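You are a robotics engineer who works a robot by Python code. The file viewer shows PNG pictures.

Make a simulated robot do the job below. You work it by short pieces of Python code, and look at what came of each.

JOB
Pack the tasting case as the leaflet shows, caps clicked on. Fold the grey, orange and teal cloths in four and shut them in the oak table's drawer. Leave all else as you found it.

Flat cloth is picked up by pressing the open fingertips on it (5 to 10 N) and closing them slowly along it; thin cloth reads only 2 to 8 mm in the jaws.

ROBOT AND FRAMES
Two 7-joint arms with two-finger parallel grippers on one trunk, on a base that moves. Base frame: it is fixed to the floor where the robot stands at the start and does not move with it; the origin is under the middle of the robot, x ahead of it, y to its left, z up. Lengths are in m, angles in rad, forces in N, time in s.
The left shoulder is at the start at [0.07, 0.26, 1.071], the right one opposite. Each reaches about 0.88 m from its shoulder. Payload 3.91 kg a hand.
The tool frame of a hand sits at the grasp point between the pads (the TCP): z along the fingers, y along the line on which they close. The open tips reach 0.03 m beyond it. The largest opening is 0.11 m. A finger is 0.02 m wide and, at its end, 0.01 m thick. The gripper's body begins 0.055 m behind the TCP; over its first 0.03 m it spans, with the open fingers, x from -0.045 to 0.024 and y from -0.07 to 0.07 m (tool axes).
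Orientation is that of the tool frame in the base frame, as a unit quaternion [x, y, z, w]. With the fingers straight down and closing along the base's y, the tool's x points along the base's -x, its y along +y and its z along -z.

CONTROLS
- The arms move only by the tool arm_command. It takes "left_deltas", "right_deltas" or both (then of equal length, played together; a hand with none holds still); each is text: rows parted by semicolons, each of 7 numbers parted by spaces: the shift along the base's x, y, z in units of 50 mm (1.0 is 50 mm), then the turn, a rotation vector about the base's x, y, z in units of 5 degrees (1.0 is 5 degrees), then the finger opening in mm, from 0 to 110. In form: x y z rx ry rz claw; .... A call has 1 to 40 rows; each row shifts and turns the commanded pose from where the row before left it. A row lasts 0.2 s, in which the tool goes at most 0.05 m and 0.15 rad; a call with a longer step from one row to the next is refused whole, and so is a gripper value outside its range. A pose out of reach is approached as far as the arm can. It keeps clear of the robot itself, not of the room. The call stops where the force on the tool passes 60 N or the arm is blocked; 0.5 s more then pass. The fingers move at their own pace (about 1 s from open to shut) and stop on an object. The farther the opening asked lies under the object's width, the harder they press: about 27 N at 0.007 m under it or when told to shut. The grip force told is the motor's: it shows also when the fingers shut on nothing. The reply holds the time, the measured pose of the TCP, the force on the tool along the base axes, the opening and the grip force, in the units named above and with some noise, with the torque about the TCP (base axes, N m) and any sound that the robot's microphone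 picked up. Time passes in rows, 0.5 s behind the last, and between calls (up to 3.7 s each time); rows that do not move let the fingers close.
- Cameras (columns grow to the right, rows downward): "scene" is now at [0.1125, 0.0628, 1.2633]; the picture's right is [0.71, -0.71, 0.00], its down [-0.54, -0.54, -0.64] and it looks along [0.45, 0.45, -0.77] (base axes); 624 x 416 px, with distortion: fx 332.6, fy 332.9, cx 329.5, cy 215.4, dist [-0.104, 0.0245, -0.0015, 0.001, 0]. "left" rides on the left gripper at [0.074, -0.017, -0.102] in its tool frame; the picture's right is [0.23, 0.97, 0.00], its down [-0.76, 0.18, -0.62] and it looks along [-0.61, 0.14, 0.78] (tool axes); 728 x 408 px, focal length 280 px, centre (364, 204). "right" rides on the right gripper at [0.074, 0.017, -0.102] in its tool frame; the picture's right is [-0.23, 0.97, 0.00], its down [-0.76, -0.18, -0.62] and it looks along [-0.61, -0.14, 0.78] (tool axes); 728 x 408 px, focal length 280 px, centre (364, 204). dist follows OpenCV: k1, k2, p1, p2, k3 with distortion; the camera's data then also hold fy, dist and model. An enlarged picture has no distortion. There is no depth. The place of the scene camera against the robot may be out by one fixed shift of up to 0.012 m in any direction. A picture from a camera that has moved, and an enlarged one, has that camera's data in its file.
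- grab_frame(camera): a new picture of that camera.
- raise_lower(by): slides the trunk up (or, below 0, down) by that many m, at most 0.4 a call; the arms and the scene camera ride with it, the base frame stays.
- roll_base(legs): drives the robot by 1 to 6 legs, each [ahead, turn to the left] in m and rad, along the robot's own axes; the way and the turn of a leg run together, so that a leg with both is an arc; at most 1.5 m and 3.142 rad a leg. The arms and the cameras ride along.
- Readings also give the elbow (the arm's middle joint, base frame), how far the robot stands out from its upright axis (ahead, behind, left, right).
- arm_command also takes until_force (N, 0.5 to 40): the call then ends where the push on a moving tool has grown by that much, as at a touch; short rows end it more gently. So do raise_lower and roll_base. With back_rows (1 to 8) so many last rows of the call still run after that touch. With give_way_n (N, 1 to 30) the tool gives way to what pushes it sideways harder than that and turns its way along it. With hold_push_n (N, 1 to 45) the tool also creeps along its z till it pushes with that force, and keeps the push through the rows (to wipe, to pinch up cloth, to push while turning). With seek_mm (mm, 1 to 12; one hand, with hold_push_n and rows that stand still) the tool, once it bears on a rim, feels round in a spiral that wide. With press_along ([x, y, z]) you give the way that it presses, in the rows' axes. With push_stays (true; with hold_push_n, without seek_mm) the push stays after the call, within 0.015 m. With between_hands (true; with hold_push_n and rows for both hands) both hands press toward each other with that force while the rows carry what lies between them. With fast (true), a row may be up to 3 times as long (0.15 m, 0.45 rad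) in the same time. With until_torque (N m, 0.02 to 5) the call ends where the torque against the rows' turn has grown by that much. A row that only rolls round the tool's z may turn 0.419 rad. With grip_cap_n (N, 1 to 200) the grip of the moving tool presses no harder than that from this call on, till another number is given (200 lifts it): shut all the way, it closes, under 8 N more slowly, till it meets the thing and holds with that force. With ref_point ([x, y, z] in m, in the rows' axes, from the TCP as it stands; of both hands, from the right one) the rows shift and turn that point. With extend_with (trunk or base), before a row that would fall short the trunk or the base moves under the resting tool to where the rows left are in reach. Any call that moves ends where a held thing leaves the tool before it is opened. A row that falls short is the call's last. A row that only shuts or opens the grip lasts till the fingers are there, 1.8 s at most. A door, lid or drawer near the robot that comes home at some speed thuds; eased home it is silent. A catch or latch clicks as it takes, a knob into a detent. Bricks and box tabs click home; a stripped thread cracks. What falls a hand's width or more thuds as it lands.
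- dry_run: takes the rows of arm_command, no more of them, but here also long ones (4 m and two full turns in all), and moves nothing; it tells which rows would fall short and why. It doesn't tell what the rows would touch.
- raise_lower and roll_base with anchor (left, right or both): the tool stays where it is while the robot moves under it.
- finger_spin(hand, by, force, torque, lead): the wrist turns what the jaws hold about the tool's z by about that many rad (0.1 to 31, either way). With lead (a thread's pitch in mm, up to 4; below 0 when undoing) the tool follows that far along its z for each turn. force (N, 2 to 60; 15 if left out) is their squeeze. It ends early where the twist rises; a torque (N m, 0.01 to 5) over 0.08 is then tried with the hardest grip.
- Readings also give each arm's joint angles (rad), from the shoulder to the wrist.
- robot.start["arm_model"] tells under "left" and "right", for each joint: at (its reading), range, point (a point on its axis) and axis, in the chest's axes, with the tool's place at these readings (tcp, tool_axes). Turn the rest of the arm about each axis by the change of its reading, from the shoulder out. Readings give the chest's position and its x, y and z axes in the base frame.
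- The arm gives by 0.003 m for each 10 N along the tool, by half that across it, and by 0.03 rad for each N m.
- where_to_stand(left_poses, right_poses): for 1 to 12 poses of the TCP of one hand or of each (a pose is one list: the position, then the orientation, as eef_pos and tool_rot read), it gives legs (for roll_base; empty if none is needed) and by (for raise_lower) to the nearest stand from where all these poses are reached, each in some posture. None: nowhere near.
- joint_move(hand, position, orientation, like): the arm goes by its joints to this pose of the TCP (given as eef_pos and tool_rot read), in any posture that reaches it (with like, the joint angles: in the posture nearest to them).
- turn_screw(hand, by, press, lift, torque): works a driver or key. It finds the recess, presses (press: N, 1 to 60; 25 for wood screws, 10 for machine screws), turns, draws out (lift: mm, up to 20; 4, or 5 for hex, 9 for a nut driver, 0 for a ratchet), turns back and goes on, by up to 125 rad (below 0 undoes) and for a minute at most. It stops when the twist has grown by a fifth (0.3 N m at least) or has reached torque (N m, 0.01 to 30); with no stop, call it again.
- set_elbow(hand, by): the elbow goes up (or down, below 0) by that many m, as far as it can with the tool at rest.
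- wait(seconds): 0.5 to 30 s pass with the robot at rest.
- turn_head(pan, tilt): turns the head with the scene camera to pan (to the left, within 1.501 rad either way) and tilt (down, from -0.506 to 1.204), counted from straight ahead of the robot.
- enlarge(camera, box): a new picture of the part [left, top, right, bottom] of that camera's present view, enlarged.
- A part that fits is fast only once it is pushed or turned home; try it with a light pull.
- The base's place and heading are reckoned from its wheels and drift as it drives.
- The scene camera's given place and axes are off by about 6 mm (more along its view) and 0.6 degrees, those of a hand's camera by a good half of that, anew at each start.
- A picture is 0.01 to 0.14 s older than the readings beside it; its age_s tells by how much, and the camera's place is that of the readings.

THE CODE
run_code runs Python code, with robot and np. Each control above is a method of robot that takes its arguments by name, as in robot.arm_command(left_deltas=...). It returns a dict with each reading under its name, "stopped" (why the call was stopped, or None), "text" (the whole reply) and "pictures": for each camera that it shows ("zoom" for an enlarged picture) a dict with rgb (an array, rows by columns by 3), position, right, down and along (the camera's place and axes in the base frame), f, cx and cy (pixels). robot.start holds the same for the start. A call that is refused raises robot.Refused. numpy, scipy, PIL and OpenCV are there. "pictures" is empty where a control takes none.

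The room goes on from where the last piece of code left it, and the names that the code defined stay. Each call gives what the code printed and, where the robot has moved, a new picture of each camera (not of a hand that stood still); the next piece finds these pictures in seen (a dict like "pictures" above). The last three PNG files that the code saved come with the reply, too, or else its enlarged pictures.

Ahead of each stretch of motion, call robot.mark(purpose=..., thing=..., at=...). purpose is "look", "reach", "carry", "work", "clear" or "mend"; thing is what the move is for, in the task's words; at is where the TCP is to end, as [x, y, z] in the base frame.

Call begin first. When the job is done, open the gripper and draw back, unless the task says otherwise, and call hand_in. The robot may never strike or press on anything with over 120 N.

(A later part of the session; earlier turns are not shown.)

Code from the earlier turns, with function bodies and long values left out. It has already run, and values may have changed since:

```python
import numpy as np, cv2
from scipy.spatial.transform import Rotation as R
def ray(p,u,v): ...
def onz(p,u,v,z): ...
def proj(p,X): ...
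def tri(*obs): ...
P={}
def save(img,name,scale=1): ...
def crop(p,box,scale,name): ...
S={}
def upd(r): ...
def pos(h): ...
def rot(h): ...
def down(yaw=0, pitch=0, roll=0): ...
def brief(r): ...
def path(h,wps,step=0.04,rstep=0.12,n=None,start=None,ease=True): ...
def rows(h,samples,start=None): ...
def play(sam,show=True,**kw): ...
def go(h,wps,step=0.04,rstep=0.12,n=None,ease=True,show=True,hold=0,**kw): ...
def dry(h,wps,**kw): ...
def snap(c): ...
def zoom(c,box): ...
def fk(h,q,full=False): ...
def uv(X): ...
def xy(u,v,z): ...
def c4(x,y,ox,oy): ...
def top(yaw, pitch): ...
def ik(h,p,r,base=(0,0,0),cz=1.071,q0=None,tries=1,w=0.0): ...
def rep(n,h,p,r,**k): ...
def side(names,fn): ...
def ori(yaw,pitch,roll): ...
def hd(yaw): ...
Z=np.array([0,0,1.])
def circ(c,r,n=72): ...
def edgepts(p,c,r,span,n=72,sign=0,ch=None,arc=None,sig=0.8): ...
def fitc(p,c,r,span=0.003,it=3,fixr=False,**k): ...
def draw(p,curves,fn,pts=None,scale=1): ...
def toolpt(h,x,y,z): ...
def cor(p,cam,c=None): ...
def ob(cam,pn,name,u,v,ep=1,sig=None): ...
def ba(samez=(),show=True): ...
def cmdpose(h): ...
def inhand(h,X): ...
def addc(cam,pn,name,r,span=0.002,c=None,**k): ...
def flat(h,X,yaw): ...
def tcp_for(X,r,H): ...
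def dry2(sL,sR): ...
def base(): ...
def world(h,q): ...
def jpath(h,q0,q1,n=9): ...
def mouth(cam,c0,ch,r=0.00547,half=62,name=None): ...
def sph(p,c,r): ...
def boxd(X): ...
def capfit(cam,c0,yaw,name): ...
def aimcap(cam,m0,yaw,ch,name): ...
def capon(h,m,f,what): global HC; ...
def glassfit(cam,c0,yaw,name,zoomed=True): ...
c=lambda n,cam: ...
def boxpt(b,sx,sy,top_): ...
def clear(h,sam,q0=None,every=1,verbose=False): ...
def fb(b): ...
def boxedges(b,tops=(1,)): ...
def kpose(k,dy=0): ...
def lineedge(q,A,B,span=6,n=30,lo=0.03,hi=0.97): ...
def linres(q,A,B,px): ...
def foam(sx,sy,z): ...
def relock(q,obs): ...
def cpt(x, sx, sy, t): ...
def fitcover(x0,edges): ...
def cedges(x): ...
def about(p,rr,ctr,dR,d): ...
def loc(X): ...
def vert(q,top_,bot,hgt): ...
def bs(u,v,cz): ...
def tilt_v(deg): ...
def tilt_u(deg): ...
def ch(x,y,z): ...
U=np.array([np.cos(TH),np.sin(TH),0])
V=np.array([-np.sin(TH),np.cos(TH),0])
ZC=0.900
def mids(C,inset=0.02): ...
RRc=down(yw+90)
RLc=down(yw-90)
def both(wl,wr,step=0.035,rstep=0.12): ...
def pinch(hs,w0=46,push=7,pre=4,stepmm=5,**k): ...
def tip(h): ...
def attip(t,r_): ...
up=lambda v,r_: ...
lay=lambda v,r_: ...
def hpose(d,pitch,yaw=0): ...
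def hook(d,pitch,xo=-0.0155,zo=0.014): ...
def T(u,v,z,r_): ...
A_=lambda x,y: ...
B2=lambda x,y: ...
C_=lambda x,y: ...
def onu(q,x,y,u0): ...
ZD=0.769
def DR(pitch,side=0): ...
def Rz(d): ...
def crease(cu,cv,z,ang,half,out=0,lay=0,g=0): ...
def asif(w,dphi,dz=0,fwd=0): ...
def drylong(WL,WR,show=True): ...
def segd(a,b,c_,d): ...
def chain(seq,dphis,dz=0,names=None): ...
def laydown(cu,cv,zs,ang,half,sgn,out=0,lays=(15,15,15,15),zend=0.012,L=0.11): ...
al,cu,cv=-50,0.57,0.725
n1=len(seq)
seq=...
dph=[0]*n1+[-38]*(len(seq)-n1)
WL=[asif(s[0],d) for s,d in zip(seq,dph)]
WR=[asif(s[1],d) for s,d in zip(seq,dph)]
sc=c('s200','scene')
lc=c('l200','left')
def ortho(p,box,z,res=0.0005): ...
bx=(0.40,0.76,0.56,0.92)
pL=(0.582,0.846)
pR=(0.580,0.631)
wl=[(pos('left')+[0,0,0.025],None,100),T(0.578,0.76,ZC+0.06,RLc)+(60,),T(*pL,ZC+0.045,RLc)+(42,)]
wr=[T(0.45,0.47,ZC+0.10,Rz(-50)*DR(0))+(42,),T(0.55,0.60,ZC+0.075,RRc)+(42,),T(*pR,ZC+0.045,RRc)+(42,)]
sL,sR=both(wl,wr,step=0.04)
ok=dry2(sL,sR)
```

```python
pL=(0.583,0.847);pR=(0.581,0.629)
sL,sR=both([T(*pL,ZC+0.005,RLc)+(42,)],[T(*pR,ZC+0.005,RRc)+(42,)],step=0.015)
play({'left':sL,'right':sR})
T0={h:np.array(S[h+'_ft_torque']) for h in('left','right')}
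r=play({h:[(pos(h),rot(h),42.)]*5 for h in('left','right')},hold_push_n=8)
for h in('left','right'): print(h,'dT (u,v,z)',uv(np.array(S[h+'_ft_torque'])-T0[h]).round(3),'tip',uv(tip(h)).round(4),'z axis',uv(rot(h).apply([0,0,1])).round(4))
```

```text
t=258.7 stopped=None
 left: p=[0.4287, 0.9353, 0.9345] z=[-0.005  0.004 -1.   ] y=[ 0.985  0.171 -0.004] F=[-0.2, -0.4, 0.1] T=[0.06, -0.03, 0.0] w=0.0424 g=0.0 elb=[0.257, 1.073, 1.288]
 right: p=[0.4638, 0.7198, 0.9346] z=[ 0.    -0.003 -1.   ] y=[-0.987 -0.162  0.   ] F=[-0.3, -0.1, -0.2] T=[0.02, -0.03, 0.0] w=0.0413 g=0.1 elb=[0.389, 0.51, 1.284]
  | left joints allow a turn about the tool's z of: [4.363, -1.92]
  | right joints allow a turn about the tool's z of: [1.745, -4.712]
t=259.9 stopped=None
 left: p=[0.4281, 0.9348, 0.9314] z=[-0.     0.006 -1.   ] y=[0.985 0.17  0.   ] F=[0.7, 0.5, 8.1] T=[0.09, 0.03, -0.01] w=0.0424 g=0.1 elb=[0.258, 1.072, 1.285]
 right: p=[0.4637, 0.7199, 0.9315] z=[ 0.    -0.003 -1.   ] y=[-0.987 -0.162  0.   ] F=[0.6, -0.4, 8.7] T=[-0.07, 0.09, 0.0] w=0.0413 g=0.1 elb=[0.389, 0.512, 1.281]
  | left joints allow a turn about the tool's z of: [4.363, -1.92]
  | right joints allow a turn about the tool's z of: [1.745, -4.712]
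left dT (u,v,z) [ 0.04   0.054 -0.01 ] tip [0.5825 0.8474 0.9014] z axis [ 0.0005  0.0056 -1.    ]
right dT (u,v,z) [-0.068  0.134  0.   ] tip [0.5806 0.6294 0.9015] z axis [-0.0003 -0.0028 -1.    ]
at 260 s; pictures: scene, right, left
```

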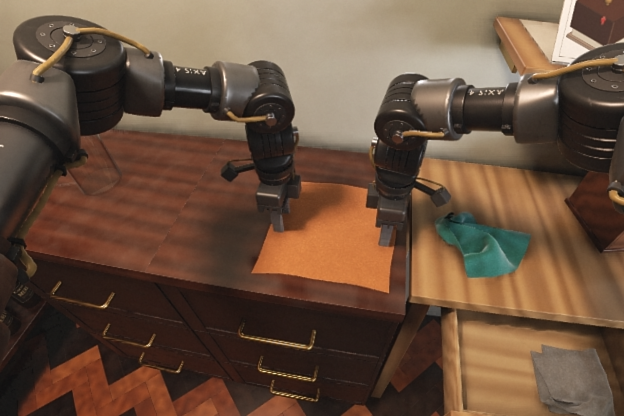

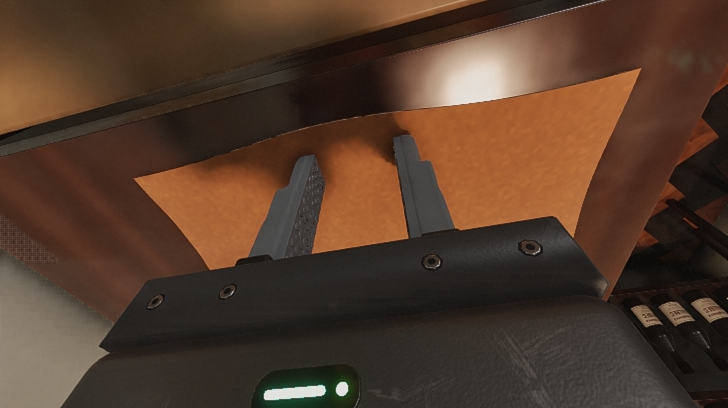

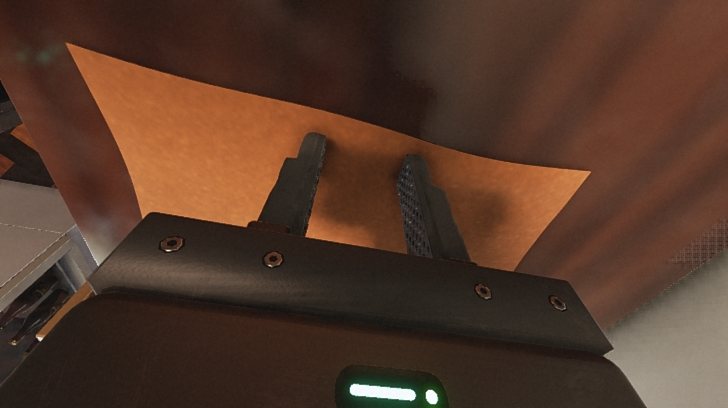

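```python
def level(ths,w,push=8,n=3):
    sam={}
    for h,th in ths.items():
        r_=R.from_rotvec(rot(h).apply([1,0,0])*np.sign(rot(h).apply([1,0,0])@V)*th)*rot(h);p_=attip(tip(h),r_)[0]
        sam[h]=[(p_,r_,float(w))]*n
    play(sam,show=False,hold_push_n=push)
    for h in ths: print(h,'F',uv(S[h+'_ft_force']).round(2),'dT (u,v,z)',uv(np.array(S[h+'_ft_torque'])-T0[h]).round(3),'tip',uv(tip(h)).round(4),'z axis',uv(rot(h).apply([0,0,1])).round(4))
robot.mark(purpose='reach',thing='orange cloth',at=pos('right').tolist())
level({'left':0.003,'right':0.007},42)
```

```text
left F [0.09 0.49 8.8 ] dT (u,v,z) [0.051 0.062 0.   ] tip [0.5824 0.8475 0.9014] z axis [-0.0008  0.0072 -1.    ]
right F [ 1.1  -0.09  6.  ] dT (u,v,z) [-0.051  0.06   0.01 ] tip [0.5805 0.6292 0.9016] z axis [-0.0005 -0.0056 -1.    ]
at 261 s; pictures: scene
```

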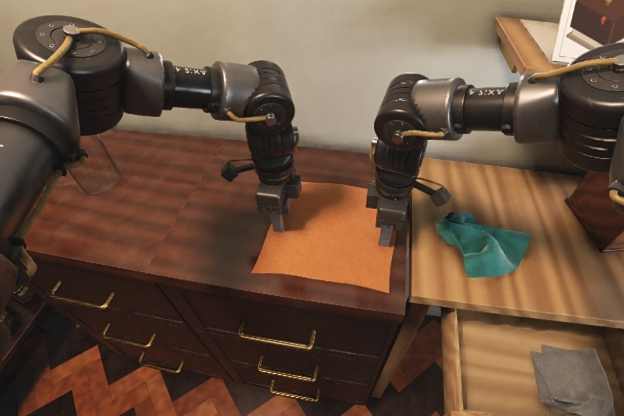

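```python
def pinch2(ths,w0,push=9,pre=2,stepmm=5,post=3):
    ws=[w0]*pre+list(np.arange(w0-stepmm,5,-stepmm))+[0]*post
    sam={}
    for h,th in ths.items():
        r_=R.from_rotvec(rot(h).apply([1,0,0])*np.sign(rot(h).apply([1,0,0])@V)*th)*rot(h);p_=attip(tip(h),r_)[0]
        sam[h]=[(p_,r_,float(w)) for w in ws]
    return play(sam,hold_push_n=push)
pinch2({'left':0.003,'right':0.003},42)
P['l202']=snap('left');P['r202']=snap('right');P['s202']=snap('scene')
save(np.hstack([ortho(c('l202','left'),bx,ZC+0.002),ortho(c('r202','right'),bx,ZC+0.002)]),'o.png')
```

```text
t=265.5 stopped=None
 left: p=[0.4279, 0.934, 0.9314] z=[-0.006  0.005 -1.   ] y=[ 0.985  0.173 -0.005] F=[-0.4, -0.3, 9.8] T=[0.11, 0.02, 0.0] w=0.0024 g=27.2 elb=[0.258, 1.071, 1.284]
 right: p=[0.463, 0.7199, 0.9315] z=[-0.003 -0.003 -1.   ] y=[-0.987 -0.163  0.003] F=[-1.1, 0.8, 7.2] T=[-0.01, 0.0, -0.02] w=0.0024 g=23.3 elb=[0.389, 0.512, 1.28]
  | left joints allow a turn about the tool's z of: [4.363, -1.92]
  | right joints allow a turn about the tool's z of: [1.745, -4.712]
at 266 s; pictures: scene, right, left, o.png
```

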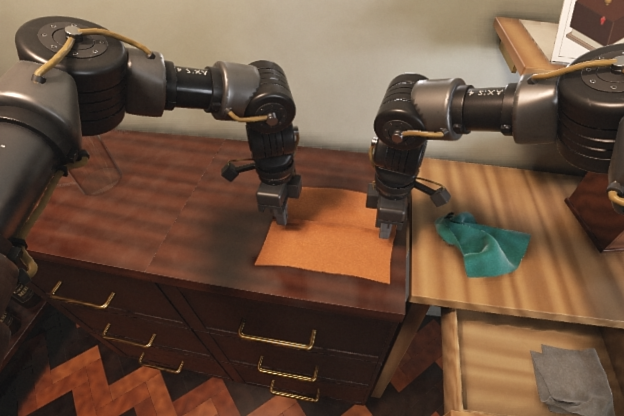

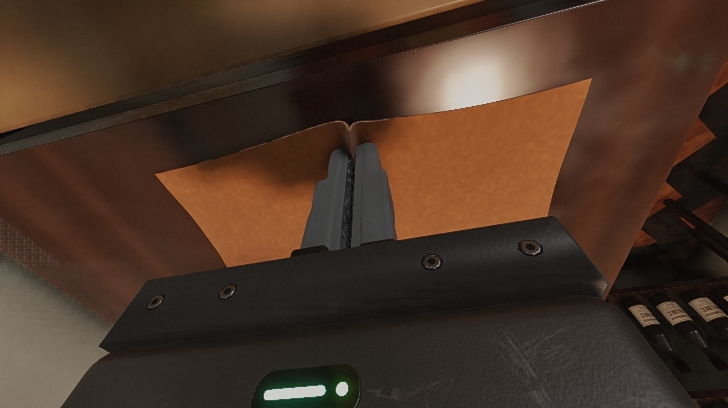

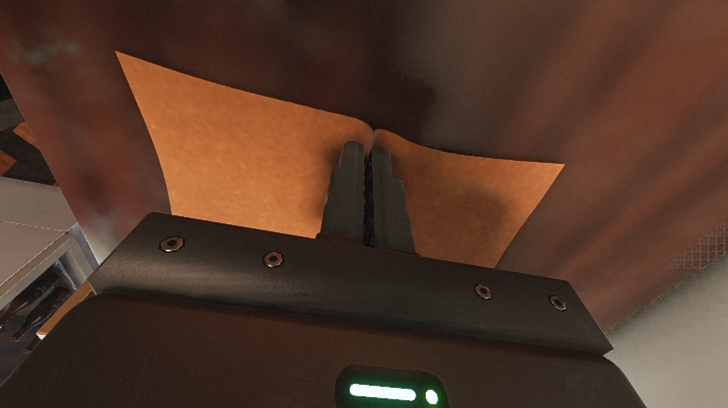

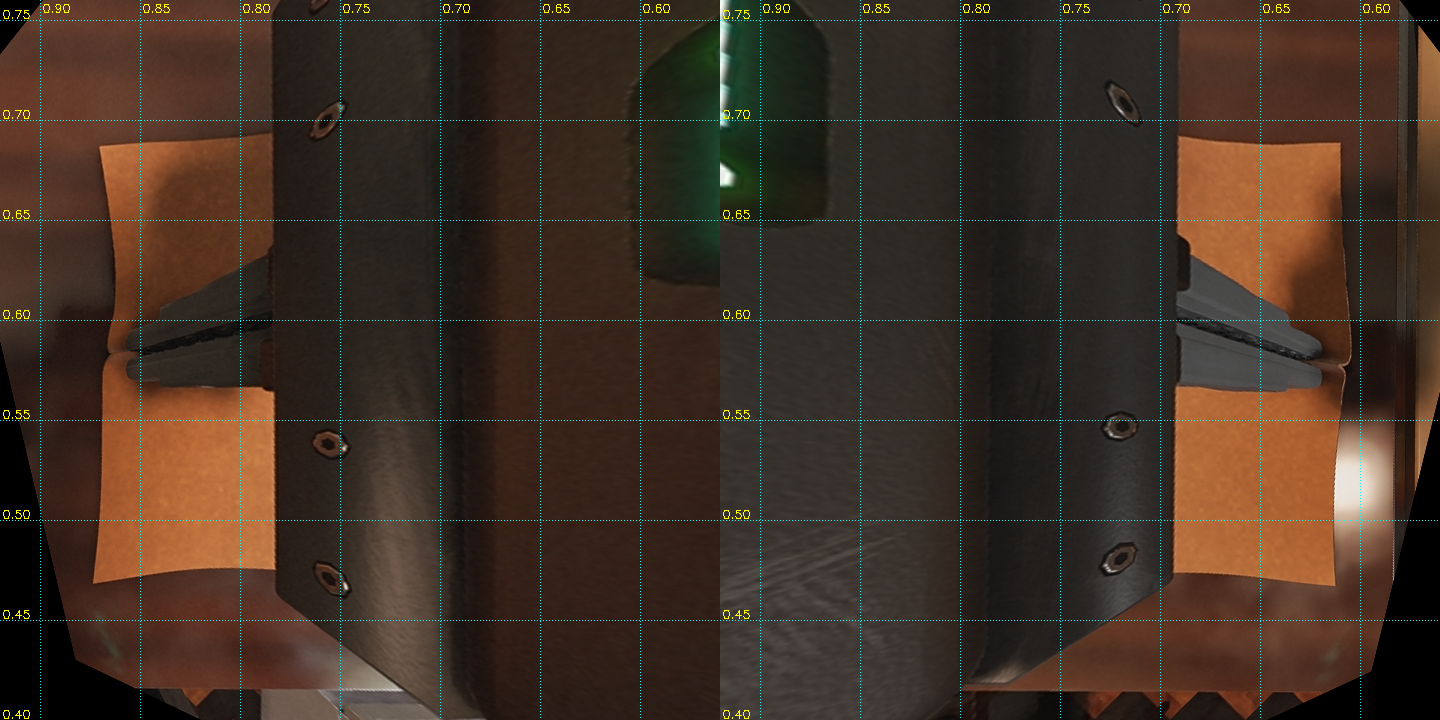

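```python
from scipy.interpolate import PchipInterpolator
def cpath(keys,step=0.02,rstep=0.10,first=True,n=None):
    """keys: rows of (cu,cv,z,ang,half,out,lay,g)"""
    K=np.array(keys,float);Ps=[crease(*k) for k in K]
    L=[max(max(np.linalg.norm(a[0]-b[0])/step,(a[1]*b[1].inv()).magnitude()/rstep) for a,b in zip(Ps[i],Ps[i+1])) for i in range(len(K)-1)]
    C=np.r_[0,np.cumsum(np.maximum(L,0.3))];f=PchipInterpolator(C,K,axis=0)
    if n is None: n=int(np.ceil(C[-1]))+2
    w=np.ones(n);w[0]=0.5;w[-1]=0.35;w[-2]=0.75
    s=np.cumsum(w)/w.sum()*C[-1]
    o=[crease(*f(x)) for x in s]
    return [a for a,b in o],[b for a,b in o]
def cur():
    a,b=uv(tip('left')),uv(tip('right'));d=a-b
    return [(a[0]+b[0])/2,(a[1]+b[1])/2,(a[2]+b[2])/2,np.degrees(np.arctan2(-d[0],d[1])),np.linalg.norm(d[:2])/2]
def laykeys(cu,cv,zs,ang,half,out=0,lays=(15,15,15,20),zend=0.012,off=0.05):
    n=-np.array([np.cos(np.radians(ang)),np.sin(np.radians(ang))]);o=[]
    for (s,z),f in zip(((-0.14,0.135),(-0.10,0.10),(-0.05,0.052),(0,zend)),lays):
        p=np.array([cu,cv])+n*(s+off);o.append([p[0],p[1],zs+z,ang,half,out,f,0])
    return o
k0=cur();print(np.round(k0,4));hf=k0[4]
LK=laykeys(0.572,0.728,ZC,-50,hf)
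keys=[k0+[0,0,0],[k0[0],k0[1],ZC+0.07,0,hf,0,0,0],[k0[0]+0.005,k0[1]-0.01,ZC+0.135,-10,hf,0,3,0],[0.605,0.69,ZC+0.145,-35,hf,0,10,0],LK[0]]
sL,sR=cpath(keys,step=0.025)
s2L,s2R=cpath(LK,step=0.02)
print(len(sL),len(s2L))
ok=dry2(sL+s2L,sR+s2R);clear('right',sR,every=2)
if ok:
    robot.mark(purpose='work',thing='orange cloth',at=s2R[-1][0].tolist())
    play({'left':sL,'right':sR})
    P['z203']=zoom('scene',(240,130,420,290));save(P['z203'],'z.png')
```

```text
[ 0.5809  0.7381  0.9015 -0.5725  0.1086]
15 12
every row is in reach
right least shelf clearance (np.float64(0.084), 'fore', 0)
t=269.1 stopped=None
 left: p=[0.5719, 0.8463, 1.059] z=[ 0.196 -0.163 -0.967] y=[ 0.738 -0.625  0.255] F=[0.1, -1.0, 0.0] T=[0.08, 0.04, 0.03] w=0.0024 g=27.1 elb=[0.278, 0.955, 1.34]
 right: p=[0.4331, 0.6793, 1.0597] z=[ 0.195 -0.165 -0.967] y=[-0.739  0.623 -0.256] F=[0.5, 0.3, 0.1] T=[-0.01, 0.02, 0.01] w=0.0024 g=23.2 elb=[0.355, 0.505, 1.41]
  | left joints allow a turn about the tool's z of: [3.491, -3.491]
  | right joints allow a turn about the tool's z of: [0.524, -5.585]
at 270 s; pictures: scene, right, left, z.png
```

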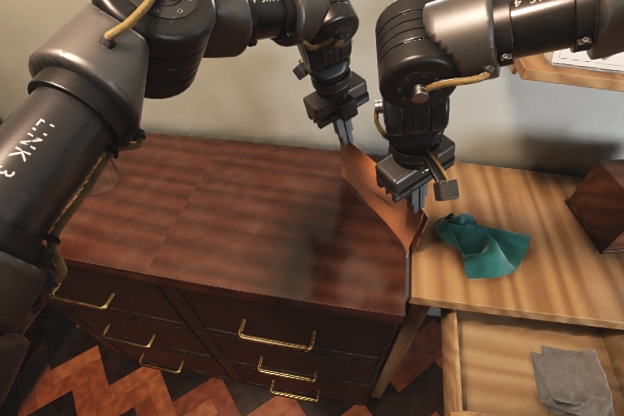

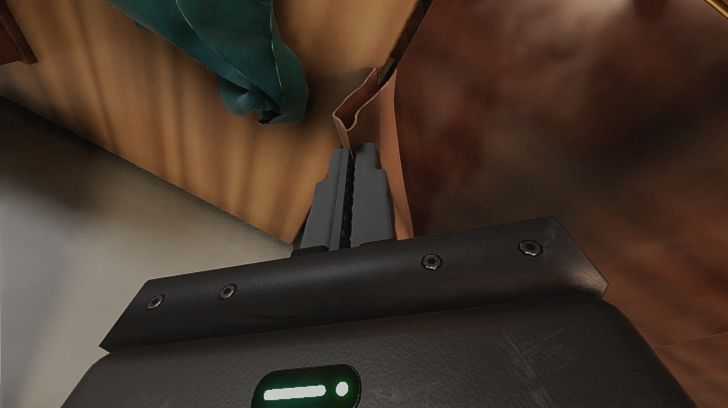

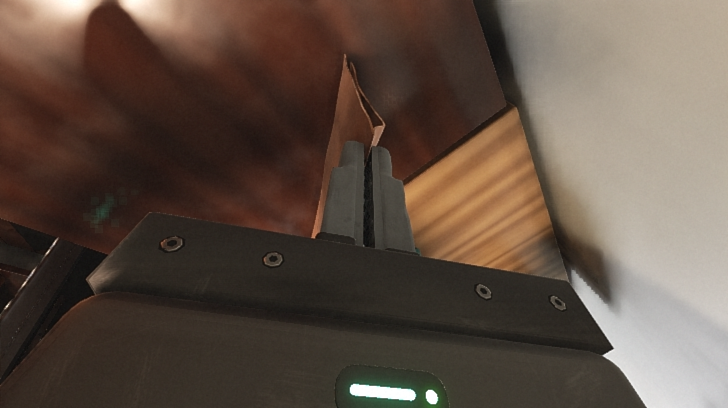

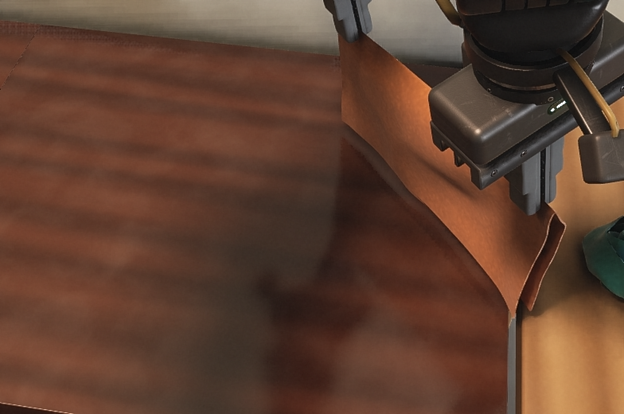

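```python
LK2=laykeys(0.578,0.741,ZC,-50,hf)
LK2[1][2]+=0.005
s2L,s2R=cpath([LK[0]]+LK2[1:],step=0.02)
ok=dry2(s2L,s2R)
if ok:
    play({'left':s2L,'right':s2R})
    P['l204']=snap('left');P['r204']=snap('right');P['s204']=snap('scene')
    bx2=(0.39,0.75,0.56,0.92)
    save(np.hstack([ortho(c('l204','left'),bx2,ZC+0.003),ortho(c('r204','right'),bx2,ZC+0.003)]),'o.png')
```

```text
every row is in reach
t=274.3 stopped=None
 left: p=[0.4663, 0.9514, 0.94] z=[ 0.258 -0.224 -0.94 ] y=[ 0.716 -0.609  0.341] F=[-0.2, -0.7, -0.4] T=[0.04, 0.01, 0.01] w=0.0024 g=27.0 elb=[0.222, 1.135, 1.29]
 right: p=[0.3257, 0.7853, 0.9403] z=[ 0.259 -0.217 -0.941] y=[-0.718  0.609 -0.338] F=[0.4, 0.2, 0.0] T=[0.04, -0.01, 0.03] w=0.0024 g=22.6 elb=[0.313, 0.65, 1.315]
  | left joints allow a turn about the tool's z of: [3.316, -2.967]
  | right joints allow a turn about the tool's z of: [0.175, -5.76]
at 274 s; pictures: scene, right, left, o.png
```

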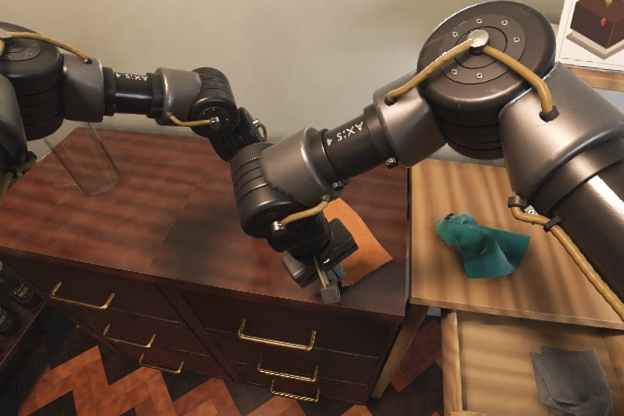

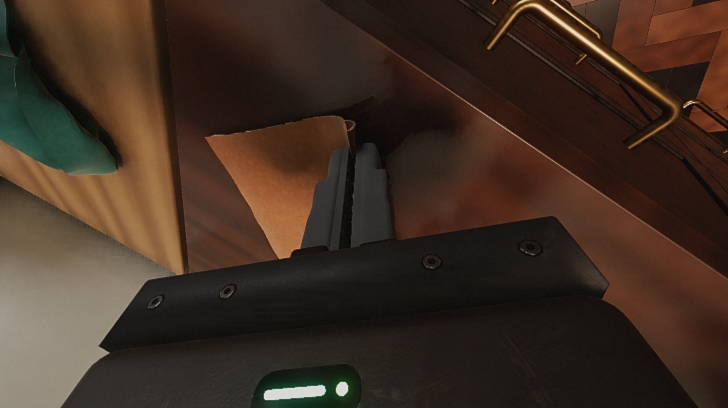

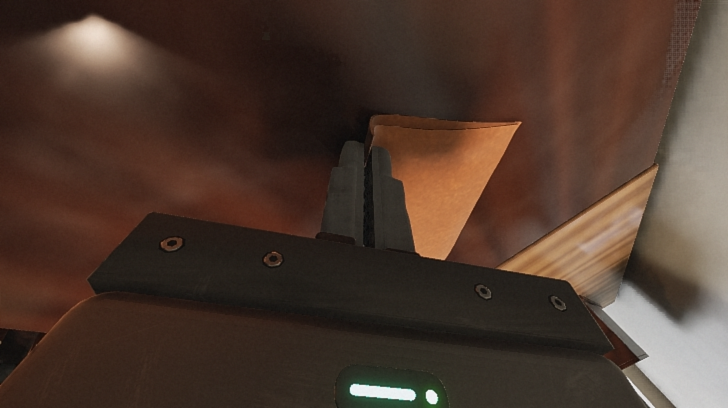

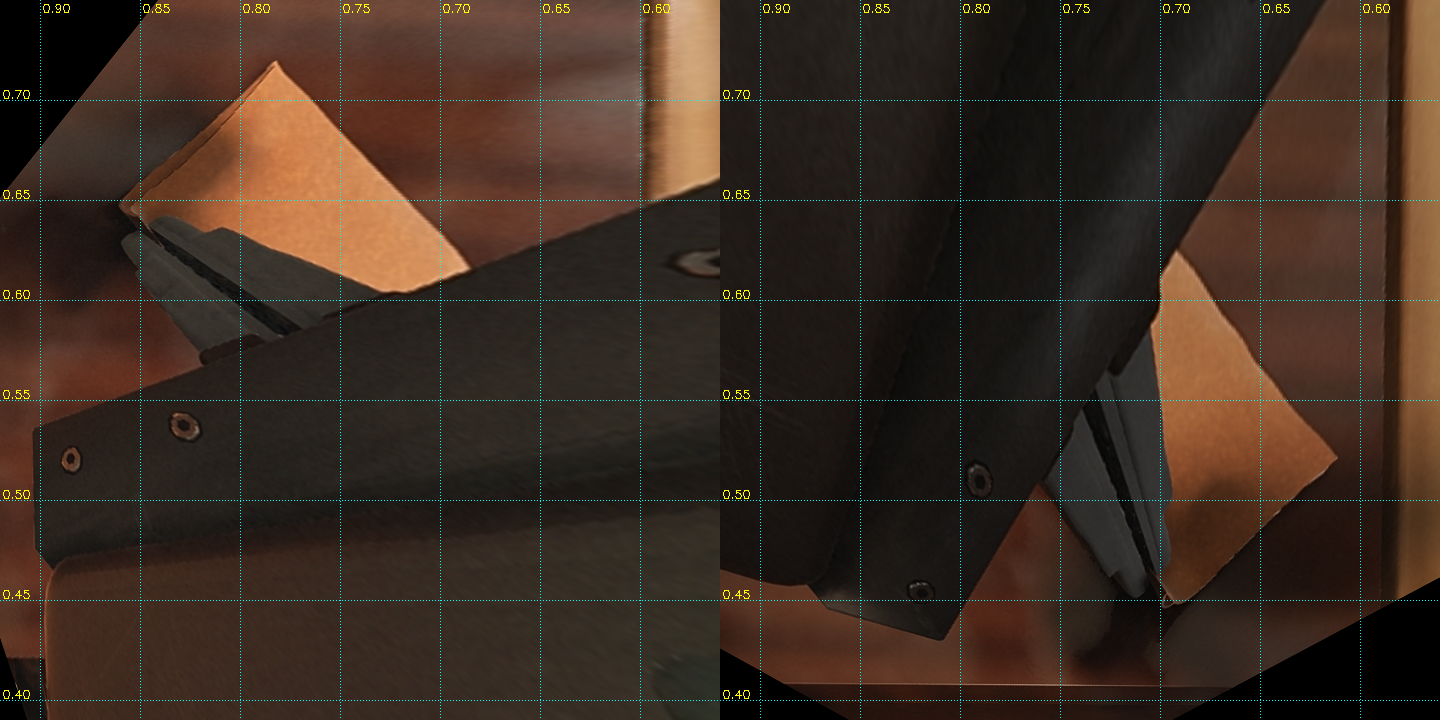

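```python
k=list(LK2[-1]);n_=-np.array([np.cos(np.radians(-50)),np.sin(np.radians(-50))])
def sh(k,ds,dz,g,lay=None): 
    n=-np.array([np.cos(np.radians(k[3])),np.sin(np.radians(k[3]))]);k=list(k);k[0]+=ds*n[0];k[1]+=ds*n[1];k[2]+=dz;k[7]=g
    if lay is not None:k[6]=lay
    return k
o=crease(*sh(k,0,0,22));aL,aR=[o[0]]*3,[o[1]]*3
keys=[sh(k,0,0,22),sh(k,0.015,0.02,24,17),sh(k,0.018,0.045,28,12),[0.555,0.765,ZC+0.075,-10,0.09,3,4,40],[0.578,0.746,ZC+0.055,30,0.055,9,0,46],[0.58,0.745,ZC+0.045,40,0.043,10,0,46]]
sL,sR=cpath(keys,step=0.03,rstep=0.13)
print(len(sL));ok=dry2(aL+sL,aR+sR)
if ok:
    robot.mark(purpose='clear',thing='orange cloth',at=sR[4][0].tolist())
    play({'left':aL+sL[:5],'right':aR+sR[:5]},show=False)
    robot.mark(purpose='reach',thing='orange cloth',at=crease(0.58,0.745,ZC,40,0.043,10)[1][0].tolist())
    play({'left':sL[5:],'right':sR[5:]})
    P['l205']=snap('left');P['r205']=snap('right');P['s205']=snap('scene')
    save(np.hstack([ortho(c('l205','left'),bx2,ZC+0.004),ortho(c('r205','right'),bx2,ZC+0.004)]),'o.png')
```

```text
17
every row is in reach
Traceback (most recent call last):
  File "code145", line 14, in <module>
    play({'left':sL[5:],'right':sR[5:]})
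    ~~~~^^^^^^^^^^^^^^^^^^^^^^^^^^^^^^^^
  File "code7", line 55, in play
    r=robot.arm_command(**{h+'_deltas':rows(h,v) for h,v in sam.items()},**kw)
Refused: row 2 steps farther than a row can; nothing moved
at 277 s; pictures: scene, right, left
```

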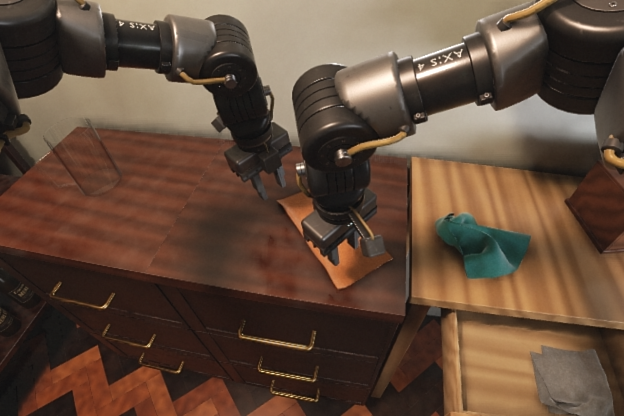

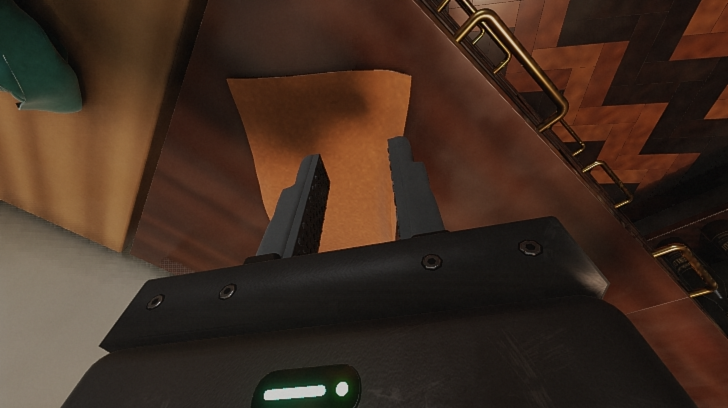

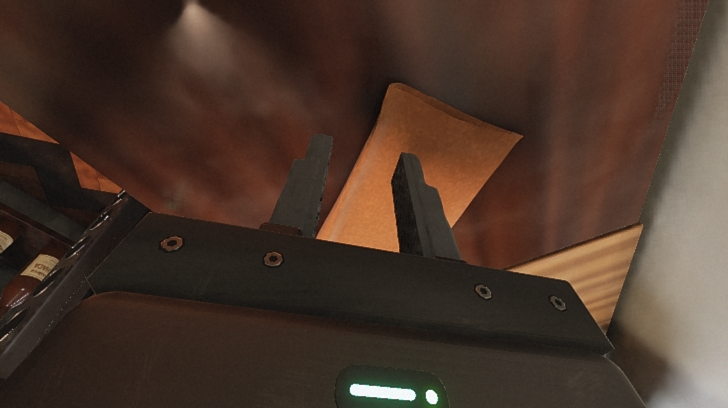

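```python
_cp=cpath
def cpath(keys,step=0.02,rstep=0.10,n=None):
    a,b=_cp(keys,step,rstep,n=n);n=len(a)
    while True:
        s0=crease(*keys[0]);m=0
        for s,z in((a,s0[0]),(b,s0[1])):
            q=[z]+s
            for x,y in zip(q[:-1],q[1:]): m=max(m,np.linalg.norm(x[0]-y[0])/0.046,(x[1]*y[1].inv()).magnitude()/0.138)
        if m<=1: return a,b
        n+=1;a,b=_cp(keys,step,rstep,n=n)
P['l205']=seen['left'];P['r205']=seen['right'];P['s205']=seen['scene']
for n,px in dict(open=(227,79),crease=(411,75)).items(): print('right',n,uv(onz(c('r205','right'),*px,ZC+0.004)).round(3))
for n,px in dict(open=(523,136),crease=(390,83)).items(): print('left',n,uv(onz(c('l205','left'),*px,ZC+0.004)).round(3))
save(np.hstack([ortho(c('l205','left'),bx2,ZC+0.004),ortho(c('r205','right'),bx2,ZC+0.004)]),'o.png');print(np.round(cur(),3))
```

```text
right open [0.522 0.612 0.904]
right crease [0.437 0.708 0.904]
left open [0.719 0.781 0.904]
left crease [0.636 0.871 0.904]
[  0.54    0.784   0.97  -38.5     0.104]
at 277 s; pictures: o.png
```

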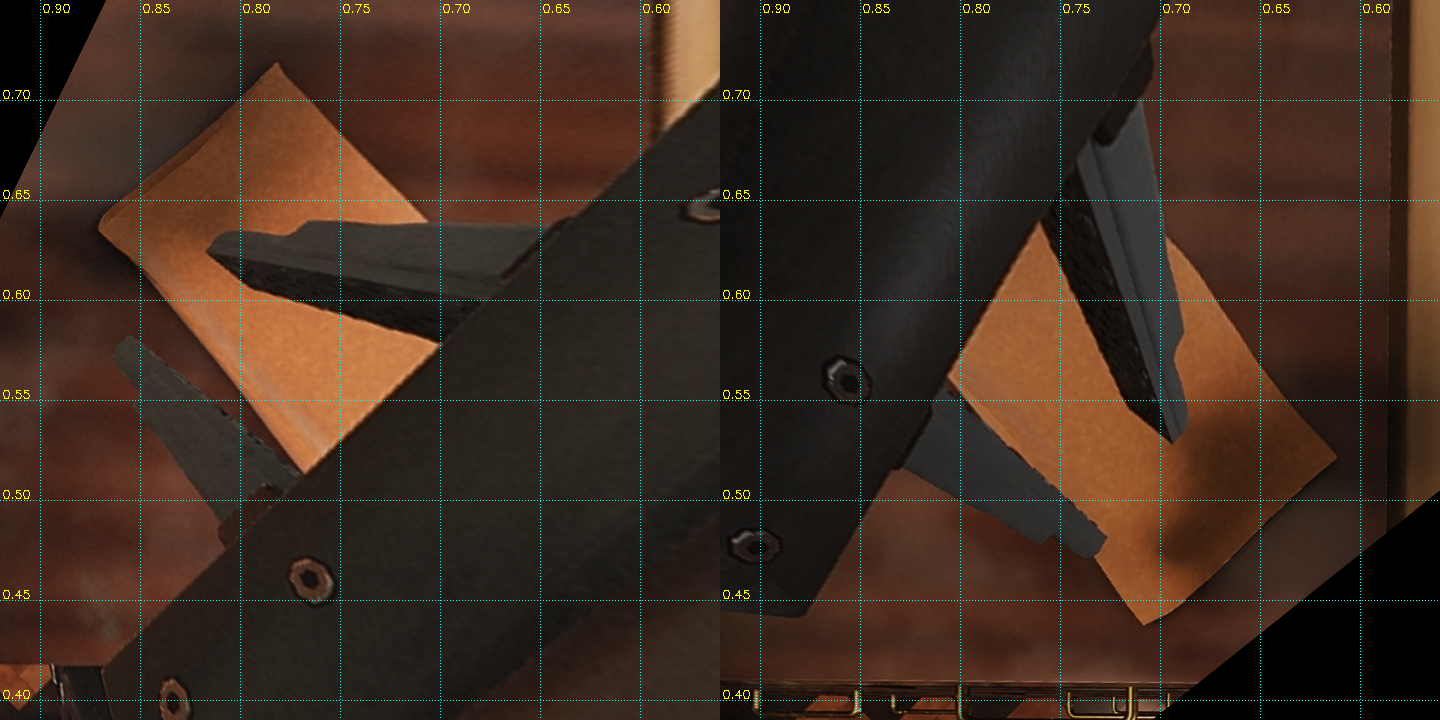

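```python
k1=cur()+[1,9,36]
k1=[k1[0],k1[1],k1[2],k1[3],k1[4],1,9,36]
C2=[0.582,0.743]
keys=[k1,[0.56,0.762,ZC+0.075,-5,0.085,4,3,42],[0.58,0.745,ZC+0.055,30,0.052,9,0,46],C2+[ZC+0.035,40,0.042,10,0,46],C2+[ZC+0.012,40,0.042,10,0,46]]
sL,sR=cpath(keys,step=0.025,rstep=0.12)
print(len(sL));ok=dry2(sL,sR)
if ok:
    play({'left':sL,'right':sR})
    P['l206']=snap('left');P['r206']=snap('right');P['s206']=snap('scene')
    save(np.hstack([ortho(c('l206','left'),bx2,ZC+0.004),ortho(c('r206','right'),bx2,ZC+0.004)]),'o.png');print(np.round(cur(),4))
```

```text
15
every row is in reach
t=280.5 stopped=None
 left: p=[0.4098, 0.8626, 0.9413] z=[ 0.131 -0.112 -0.985] y=[ 0.645  0.764 -0.001] F=[0.0, -0.3, -0.2] T=[0.05, -0.01, 0.0] w=0.0454 g=0.1 elb=[0.254, 1.082, 1.27]
 right: p=[0.4817, 0.8017, 0.9411] z=[-0.132  0.108 -0.985] y=[-0.644 -0.765  0.003] F=[-0.1, -0.5, -0.3] T=[0.08, 0.01, -0.01] w=0.0454 g=0.1 elb=[0.359, 0.589, 1.285]
  | left joints allow a turn about the tool's z of: [5.236, -1.047]
  | right joints allow a turn about the tool's z of: [2.793, -3.84]
[ 0.5822  0.7431  0.9116 39.7745  0.042 ]
at 281 s; pictures: scene, right, left, o.png
```

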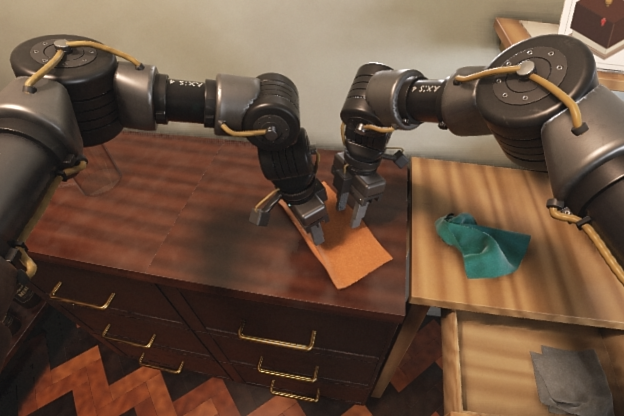

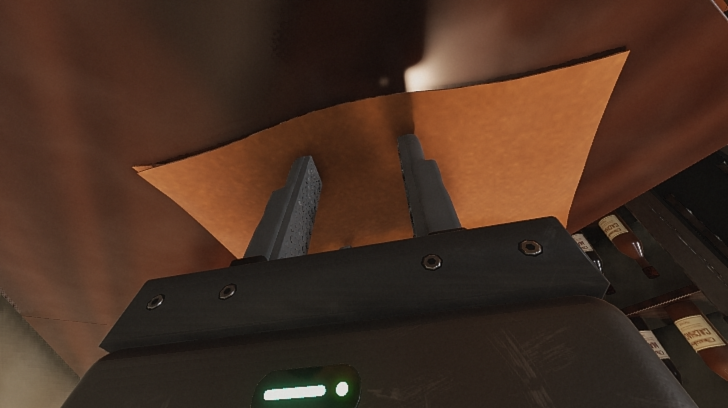

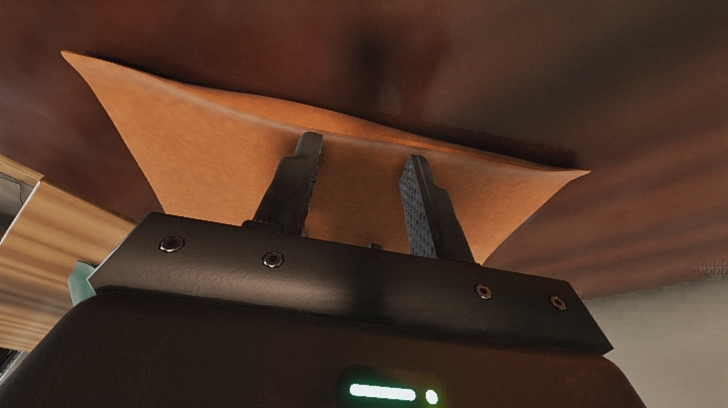

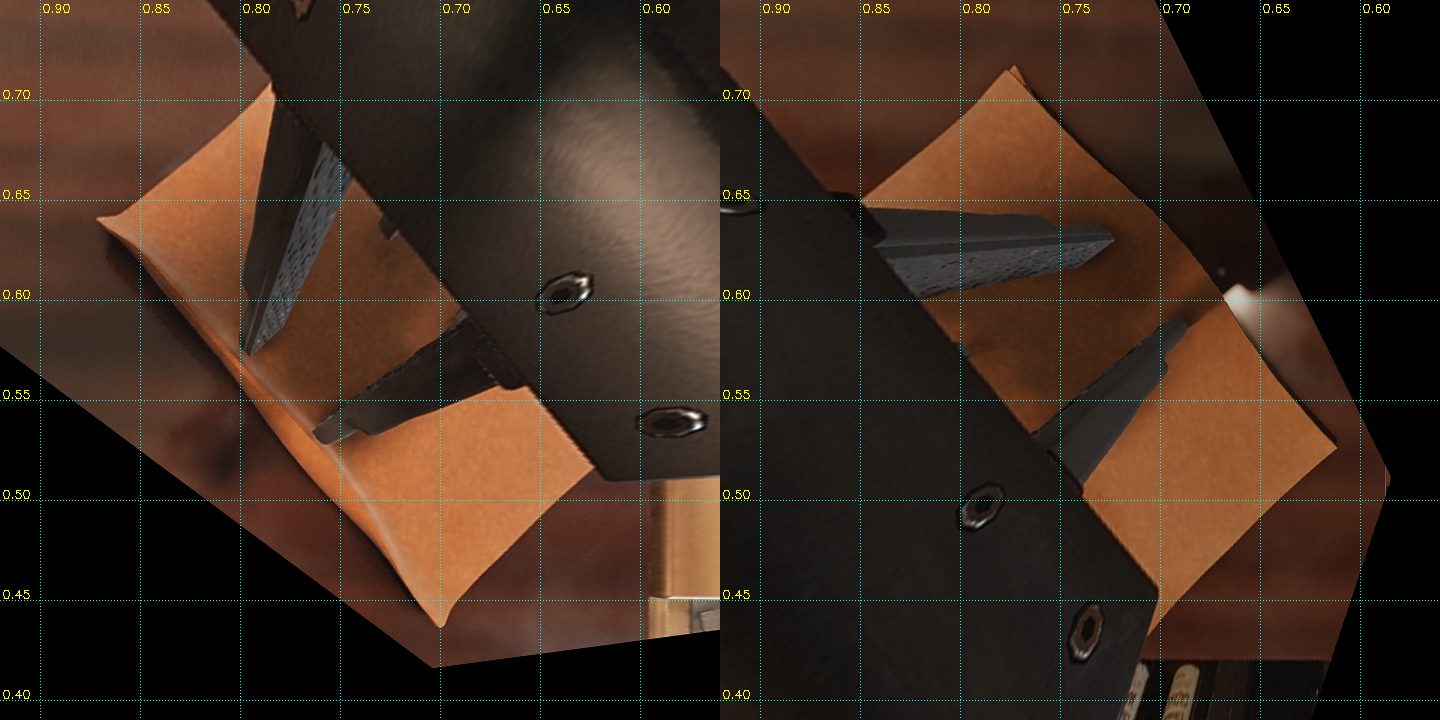

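```python
T0={h:np.array(S[h+'_ft_torque']) for h in('left','right')}
a,b=crease(C2[0],C2[1],ZC+0.007,40,0.042,10,0,46)
r=play({'left':[a]*7,'right':[b]*7},hold_push_n=8)
def bal():
    for h in('left','right'):
        x=rot(h).apply([1,0,0]);x=x*np.sign(x@V);y=np.cross(x,Z);F=np.array(S[h+'_ft_force']);dT=np.array(S[h+'_ft_torque'])-T0[h]
        print(h,'F',F.round(1),'T about crease',round(dT@x,3),'centre of pressure (far +)',round(-(dT@x+0.03*(F@y))/F[2],4),'tip',uv(tip(h)).round(4),'y.z',round(rot(h).apply([0,1,0])[2],4))
bal()
```

```text
t=282.1 stopped=None
 left: p=[0.4094, 0.861, 0.9331] z=[ 0.139 -0.113 -0.984] y=[0.648 0.762 0.004] F=[0.1, -1.0, 6.2] T=[0.05, -0.04, 0.0] w=0.0451 g=0.0 elb=[0.255, 1.081, 1.263]
 right: p=[0.4816, 0.8018, 0.9335] z=[-0.129  0.111 -0.985] y=[-0.648 -0.761 -0.001] F=[0.3, -0.2, 8.6] T=[-0.07, 0.02, -0.01] w=0.0454 g=0.1 elb=[0.359, 0.59, 1.278]
  | left joints allow a turn about the tool's z of: [5.236, -1.047]
  | right joints allow a turn about the tool's z of: [2.793, -3.84]
left F [ 0.1 -1.   6.2] T about crease -0.019 centre of pressure (far +) 0.0064 tip [0.5549 0.7737 0.9036] y.z 0.0042
right F [ 0.3 -0.2  8.6] T about crease 0.119 centre of pressure (far +) -0.014 tip [0.609  0.711  0.9039] y.z -0.0011
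at 282 s; pictures: scene, right, left
```

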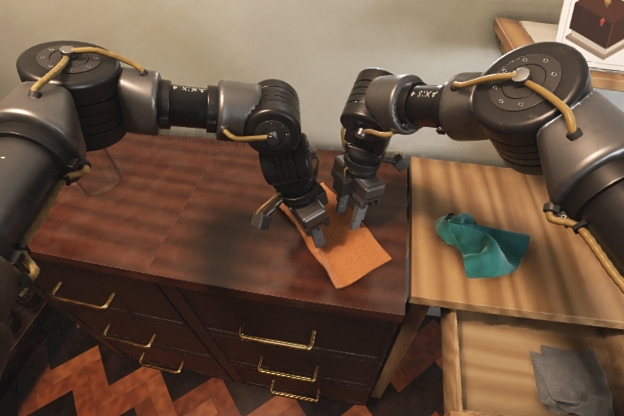

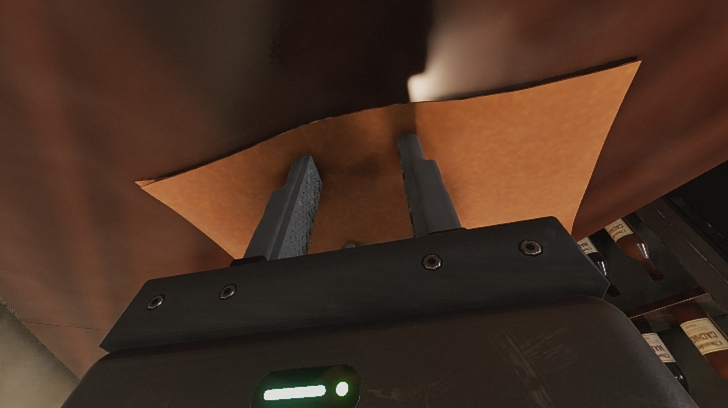

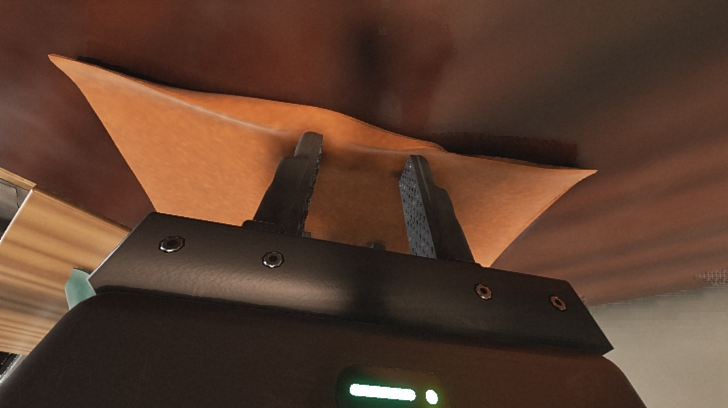

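```python
pinch2({'left':0.0,'right':0.008},46,push=9,pre=3)
P['l207']=snap('left');P['r207']=snap('right');P['s207']=snap('scene')
save(np.hstack([ortho(c('l207','left'),bx2,ZC+0.004),ortho(c('r207','right'),bx2,ZC+0.004)]),'o.png')
```

```text
t=287.0 stopped=None
 left: p=[0.4092, 0.8602, 0.933] z=[ 0.141 -0.113 -0.984] y=[0.648 0.762 0.005] F=[-0.3, -0.7, 11.0] T=[0.04, 0.05, 0.0] w=0.0073 g=22.5 elb=[0.255, 1.081, 1.262]
 right: p=[0.4811, 0.8026, 0.9335] z=[-0.129  0.11  -0.986] y=[-0.651 -0.759  0.001] F=[-0.1, 0.0, 8.0] T=[0.01, -0.04, -0.02] w=0.0086 g=23.3 elb=[0.358, 0.592, 1.277]
  | left joints allow a turn about the tool's z of: [5.236, -1.047]
  | right joints allow a turn about the tool's z of: [2.793, -3.84]
at 287 s; pictures: scene, right, left, o.png
```

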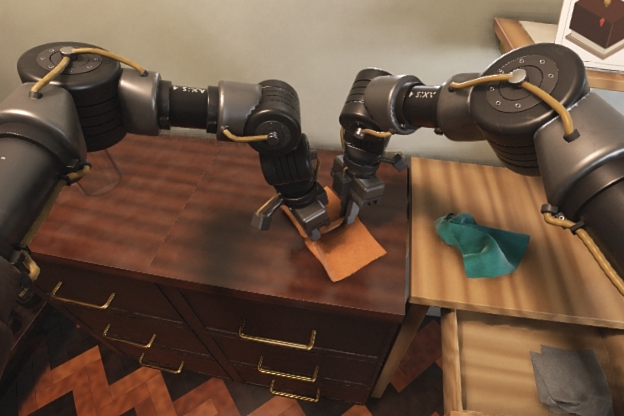

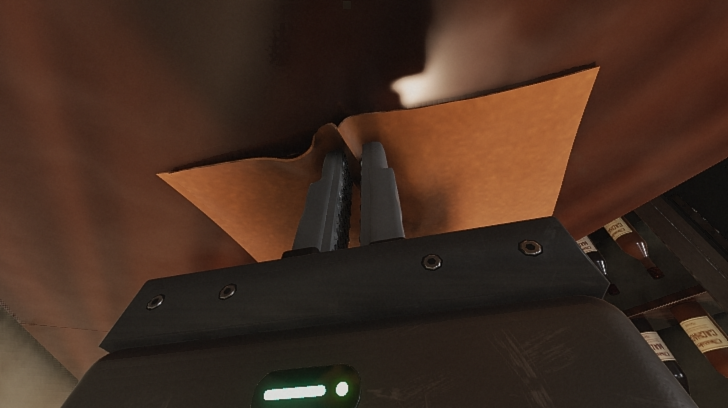

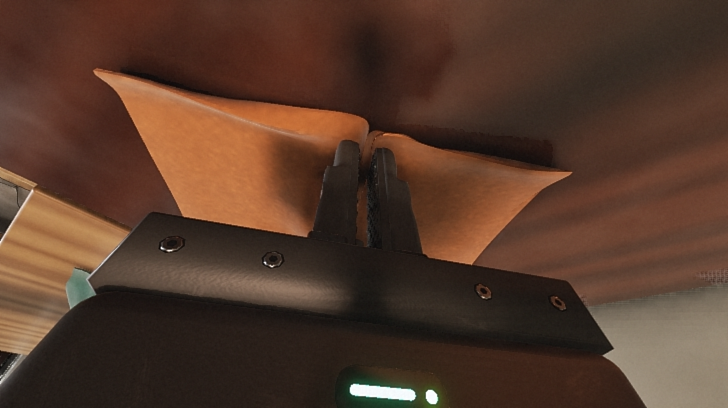

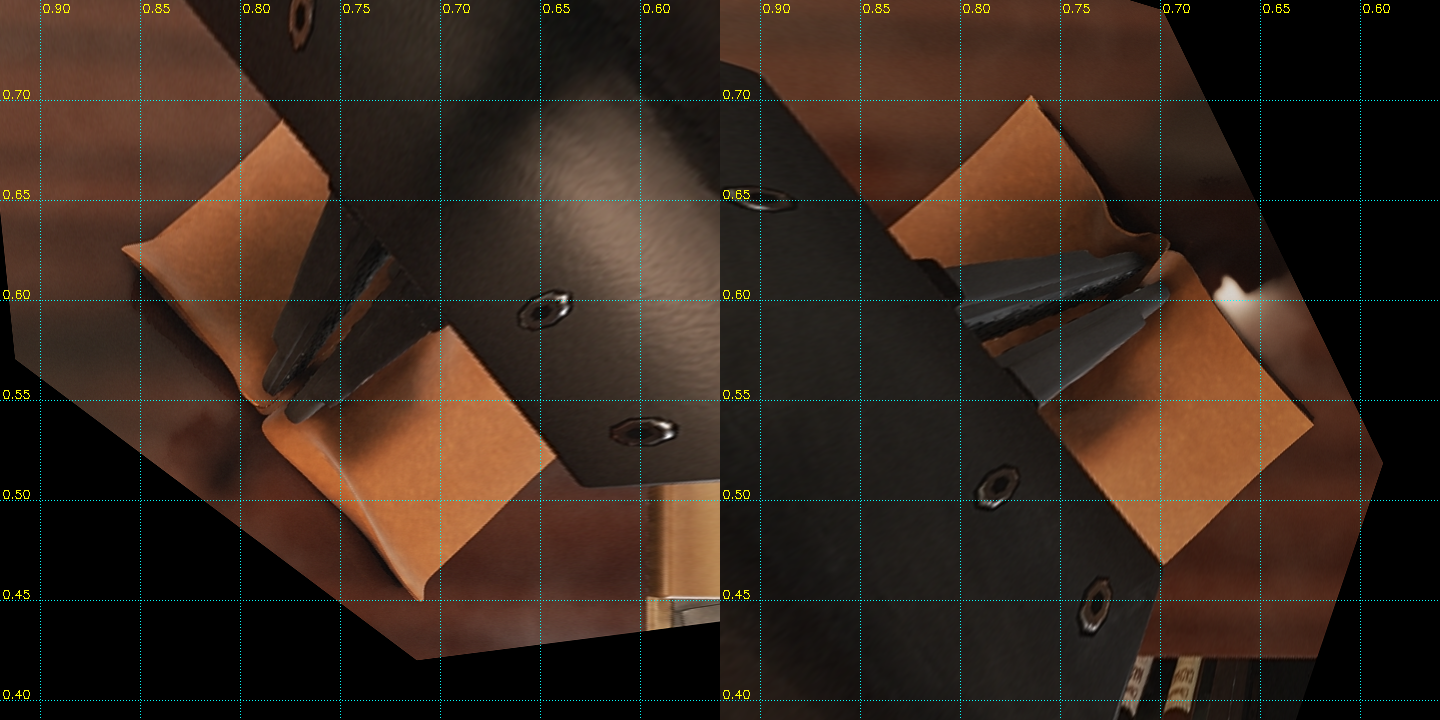

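```python
k0=cur();print(np.round(k0,4));hf2=k0[4]
keys=[k0+[10,0,0],[k0[0],k0[1],ZC+0.06,k0[3],hf2,10,0,0],[k0[0]-0.003,k0[1]-0.002,ZC+0.125,k0[3],hf2,10,0,0],[0.53,0.715,ZC+0.16,39,hf2,10,3,0],[0.478,0.690,ZC+0.165,38,hf2,10,5,0]]
sL,sR=cpath(keys,step=0.02)
print(len(sL));ok=dry2(sL,sR)
if ok:
    robot.mark(purpose='work',thing='orange cloth',at=sR[-1][0].tolist())
    play({'left':sL,'right':sR})
    P['z208']=zoom('scene',(240,160,420,320));save(P['z208'],'z.png')
```

```text
[ 0.5816  0.7424  0.9037 41.5072  0.0408]
15
every row is in reach
t=290.5 stopped=None
 left: p=[0.3175, 0.792, 1.0899] z=[ 0.182 -0.054 -0.982] y=[0.673 0.735 0.084] F=[1.5, -1.7, -0.2] T=[0.01, -0.02, 0.0] w=0.0062 g=19.9 elb=[0.237, 1.033, 1.409]
 right: p=[0.3851, 0.7295, 1.0893] z=[-0.078  0.181 -0.98 ] y=[-0.668 -0.739 -0.083] F=[-1.4, 1.1, -0.9] T=[0.07, 0.03, -0.02] w=0.0084 g=22.8 elb=[0.372, 0.444, 1.398]
  | left joints allow a turn about the tool's z of: [5.585, -0.349]
  | right joints allow a turn about the tool's z of: [2.094, -4.189]
at 291 s; pictures: scene, right, left, z.png
```

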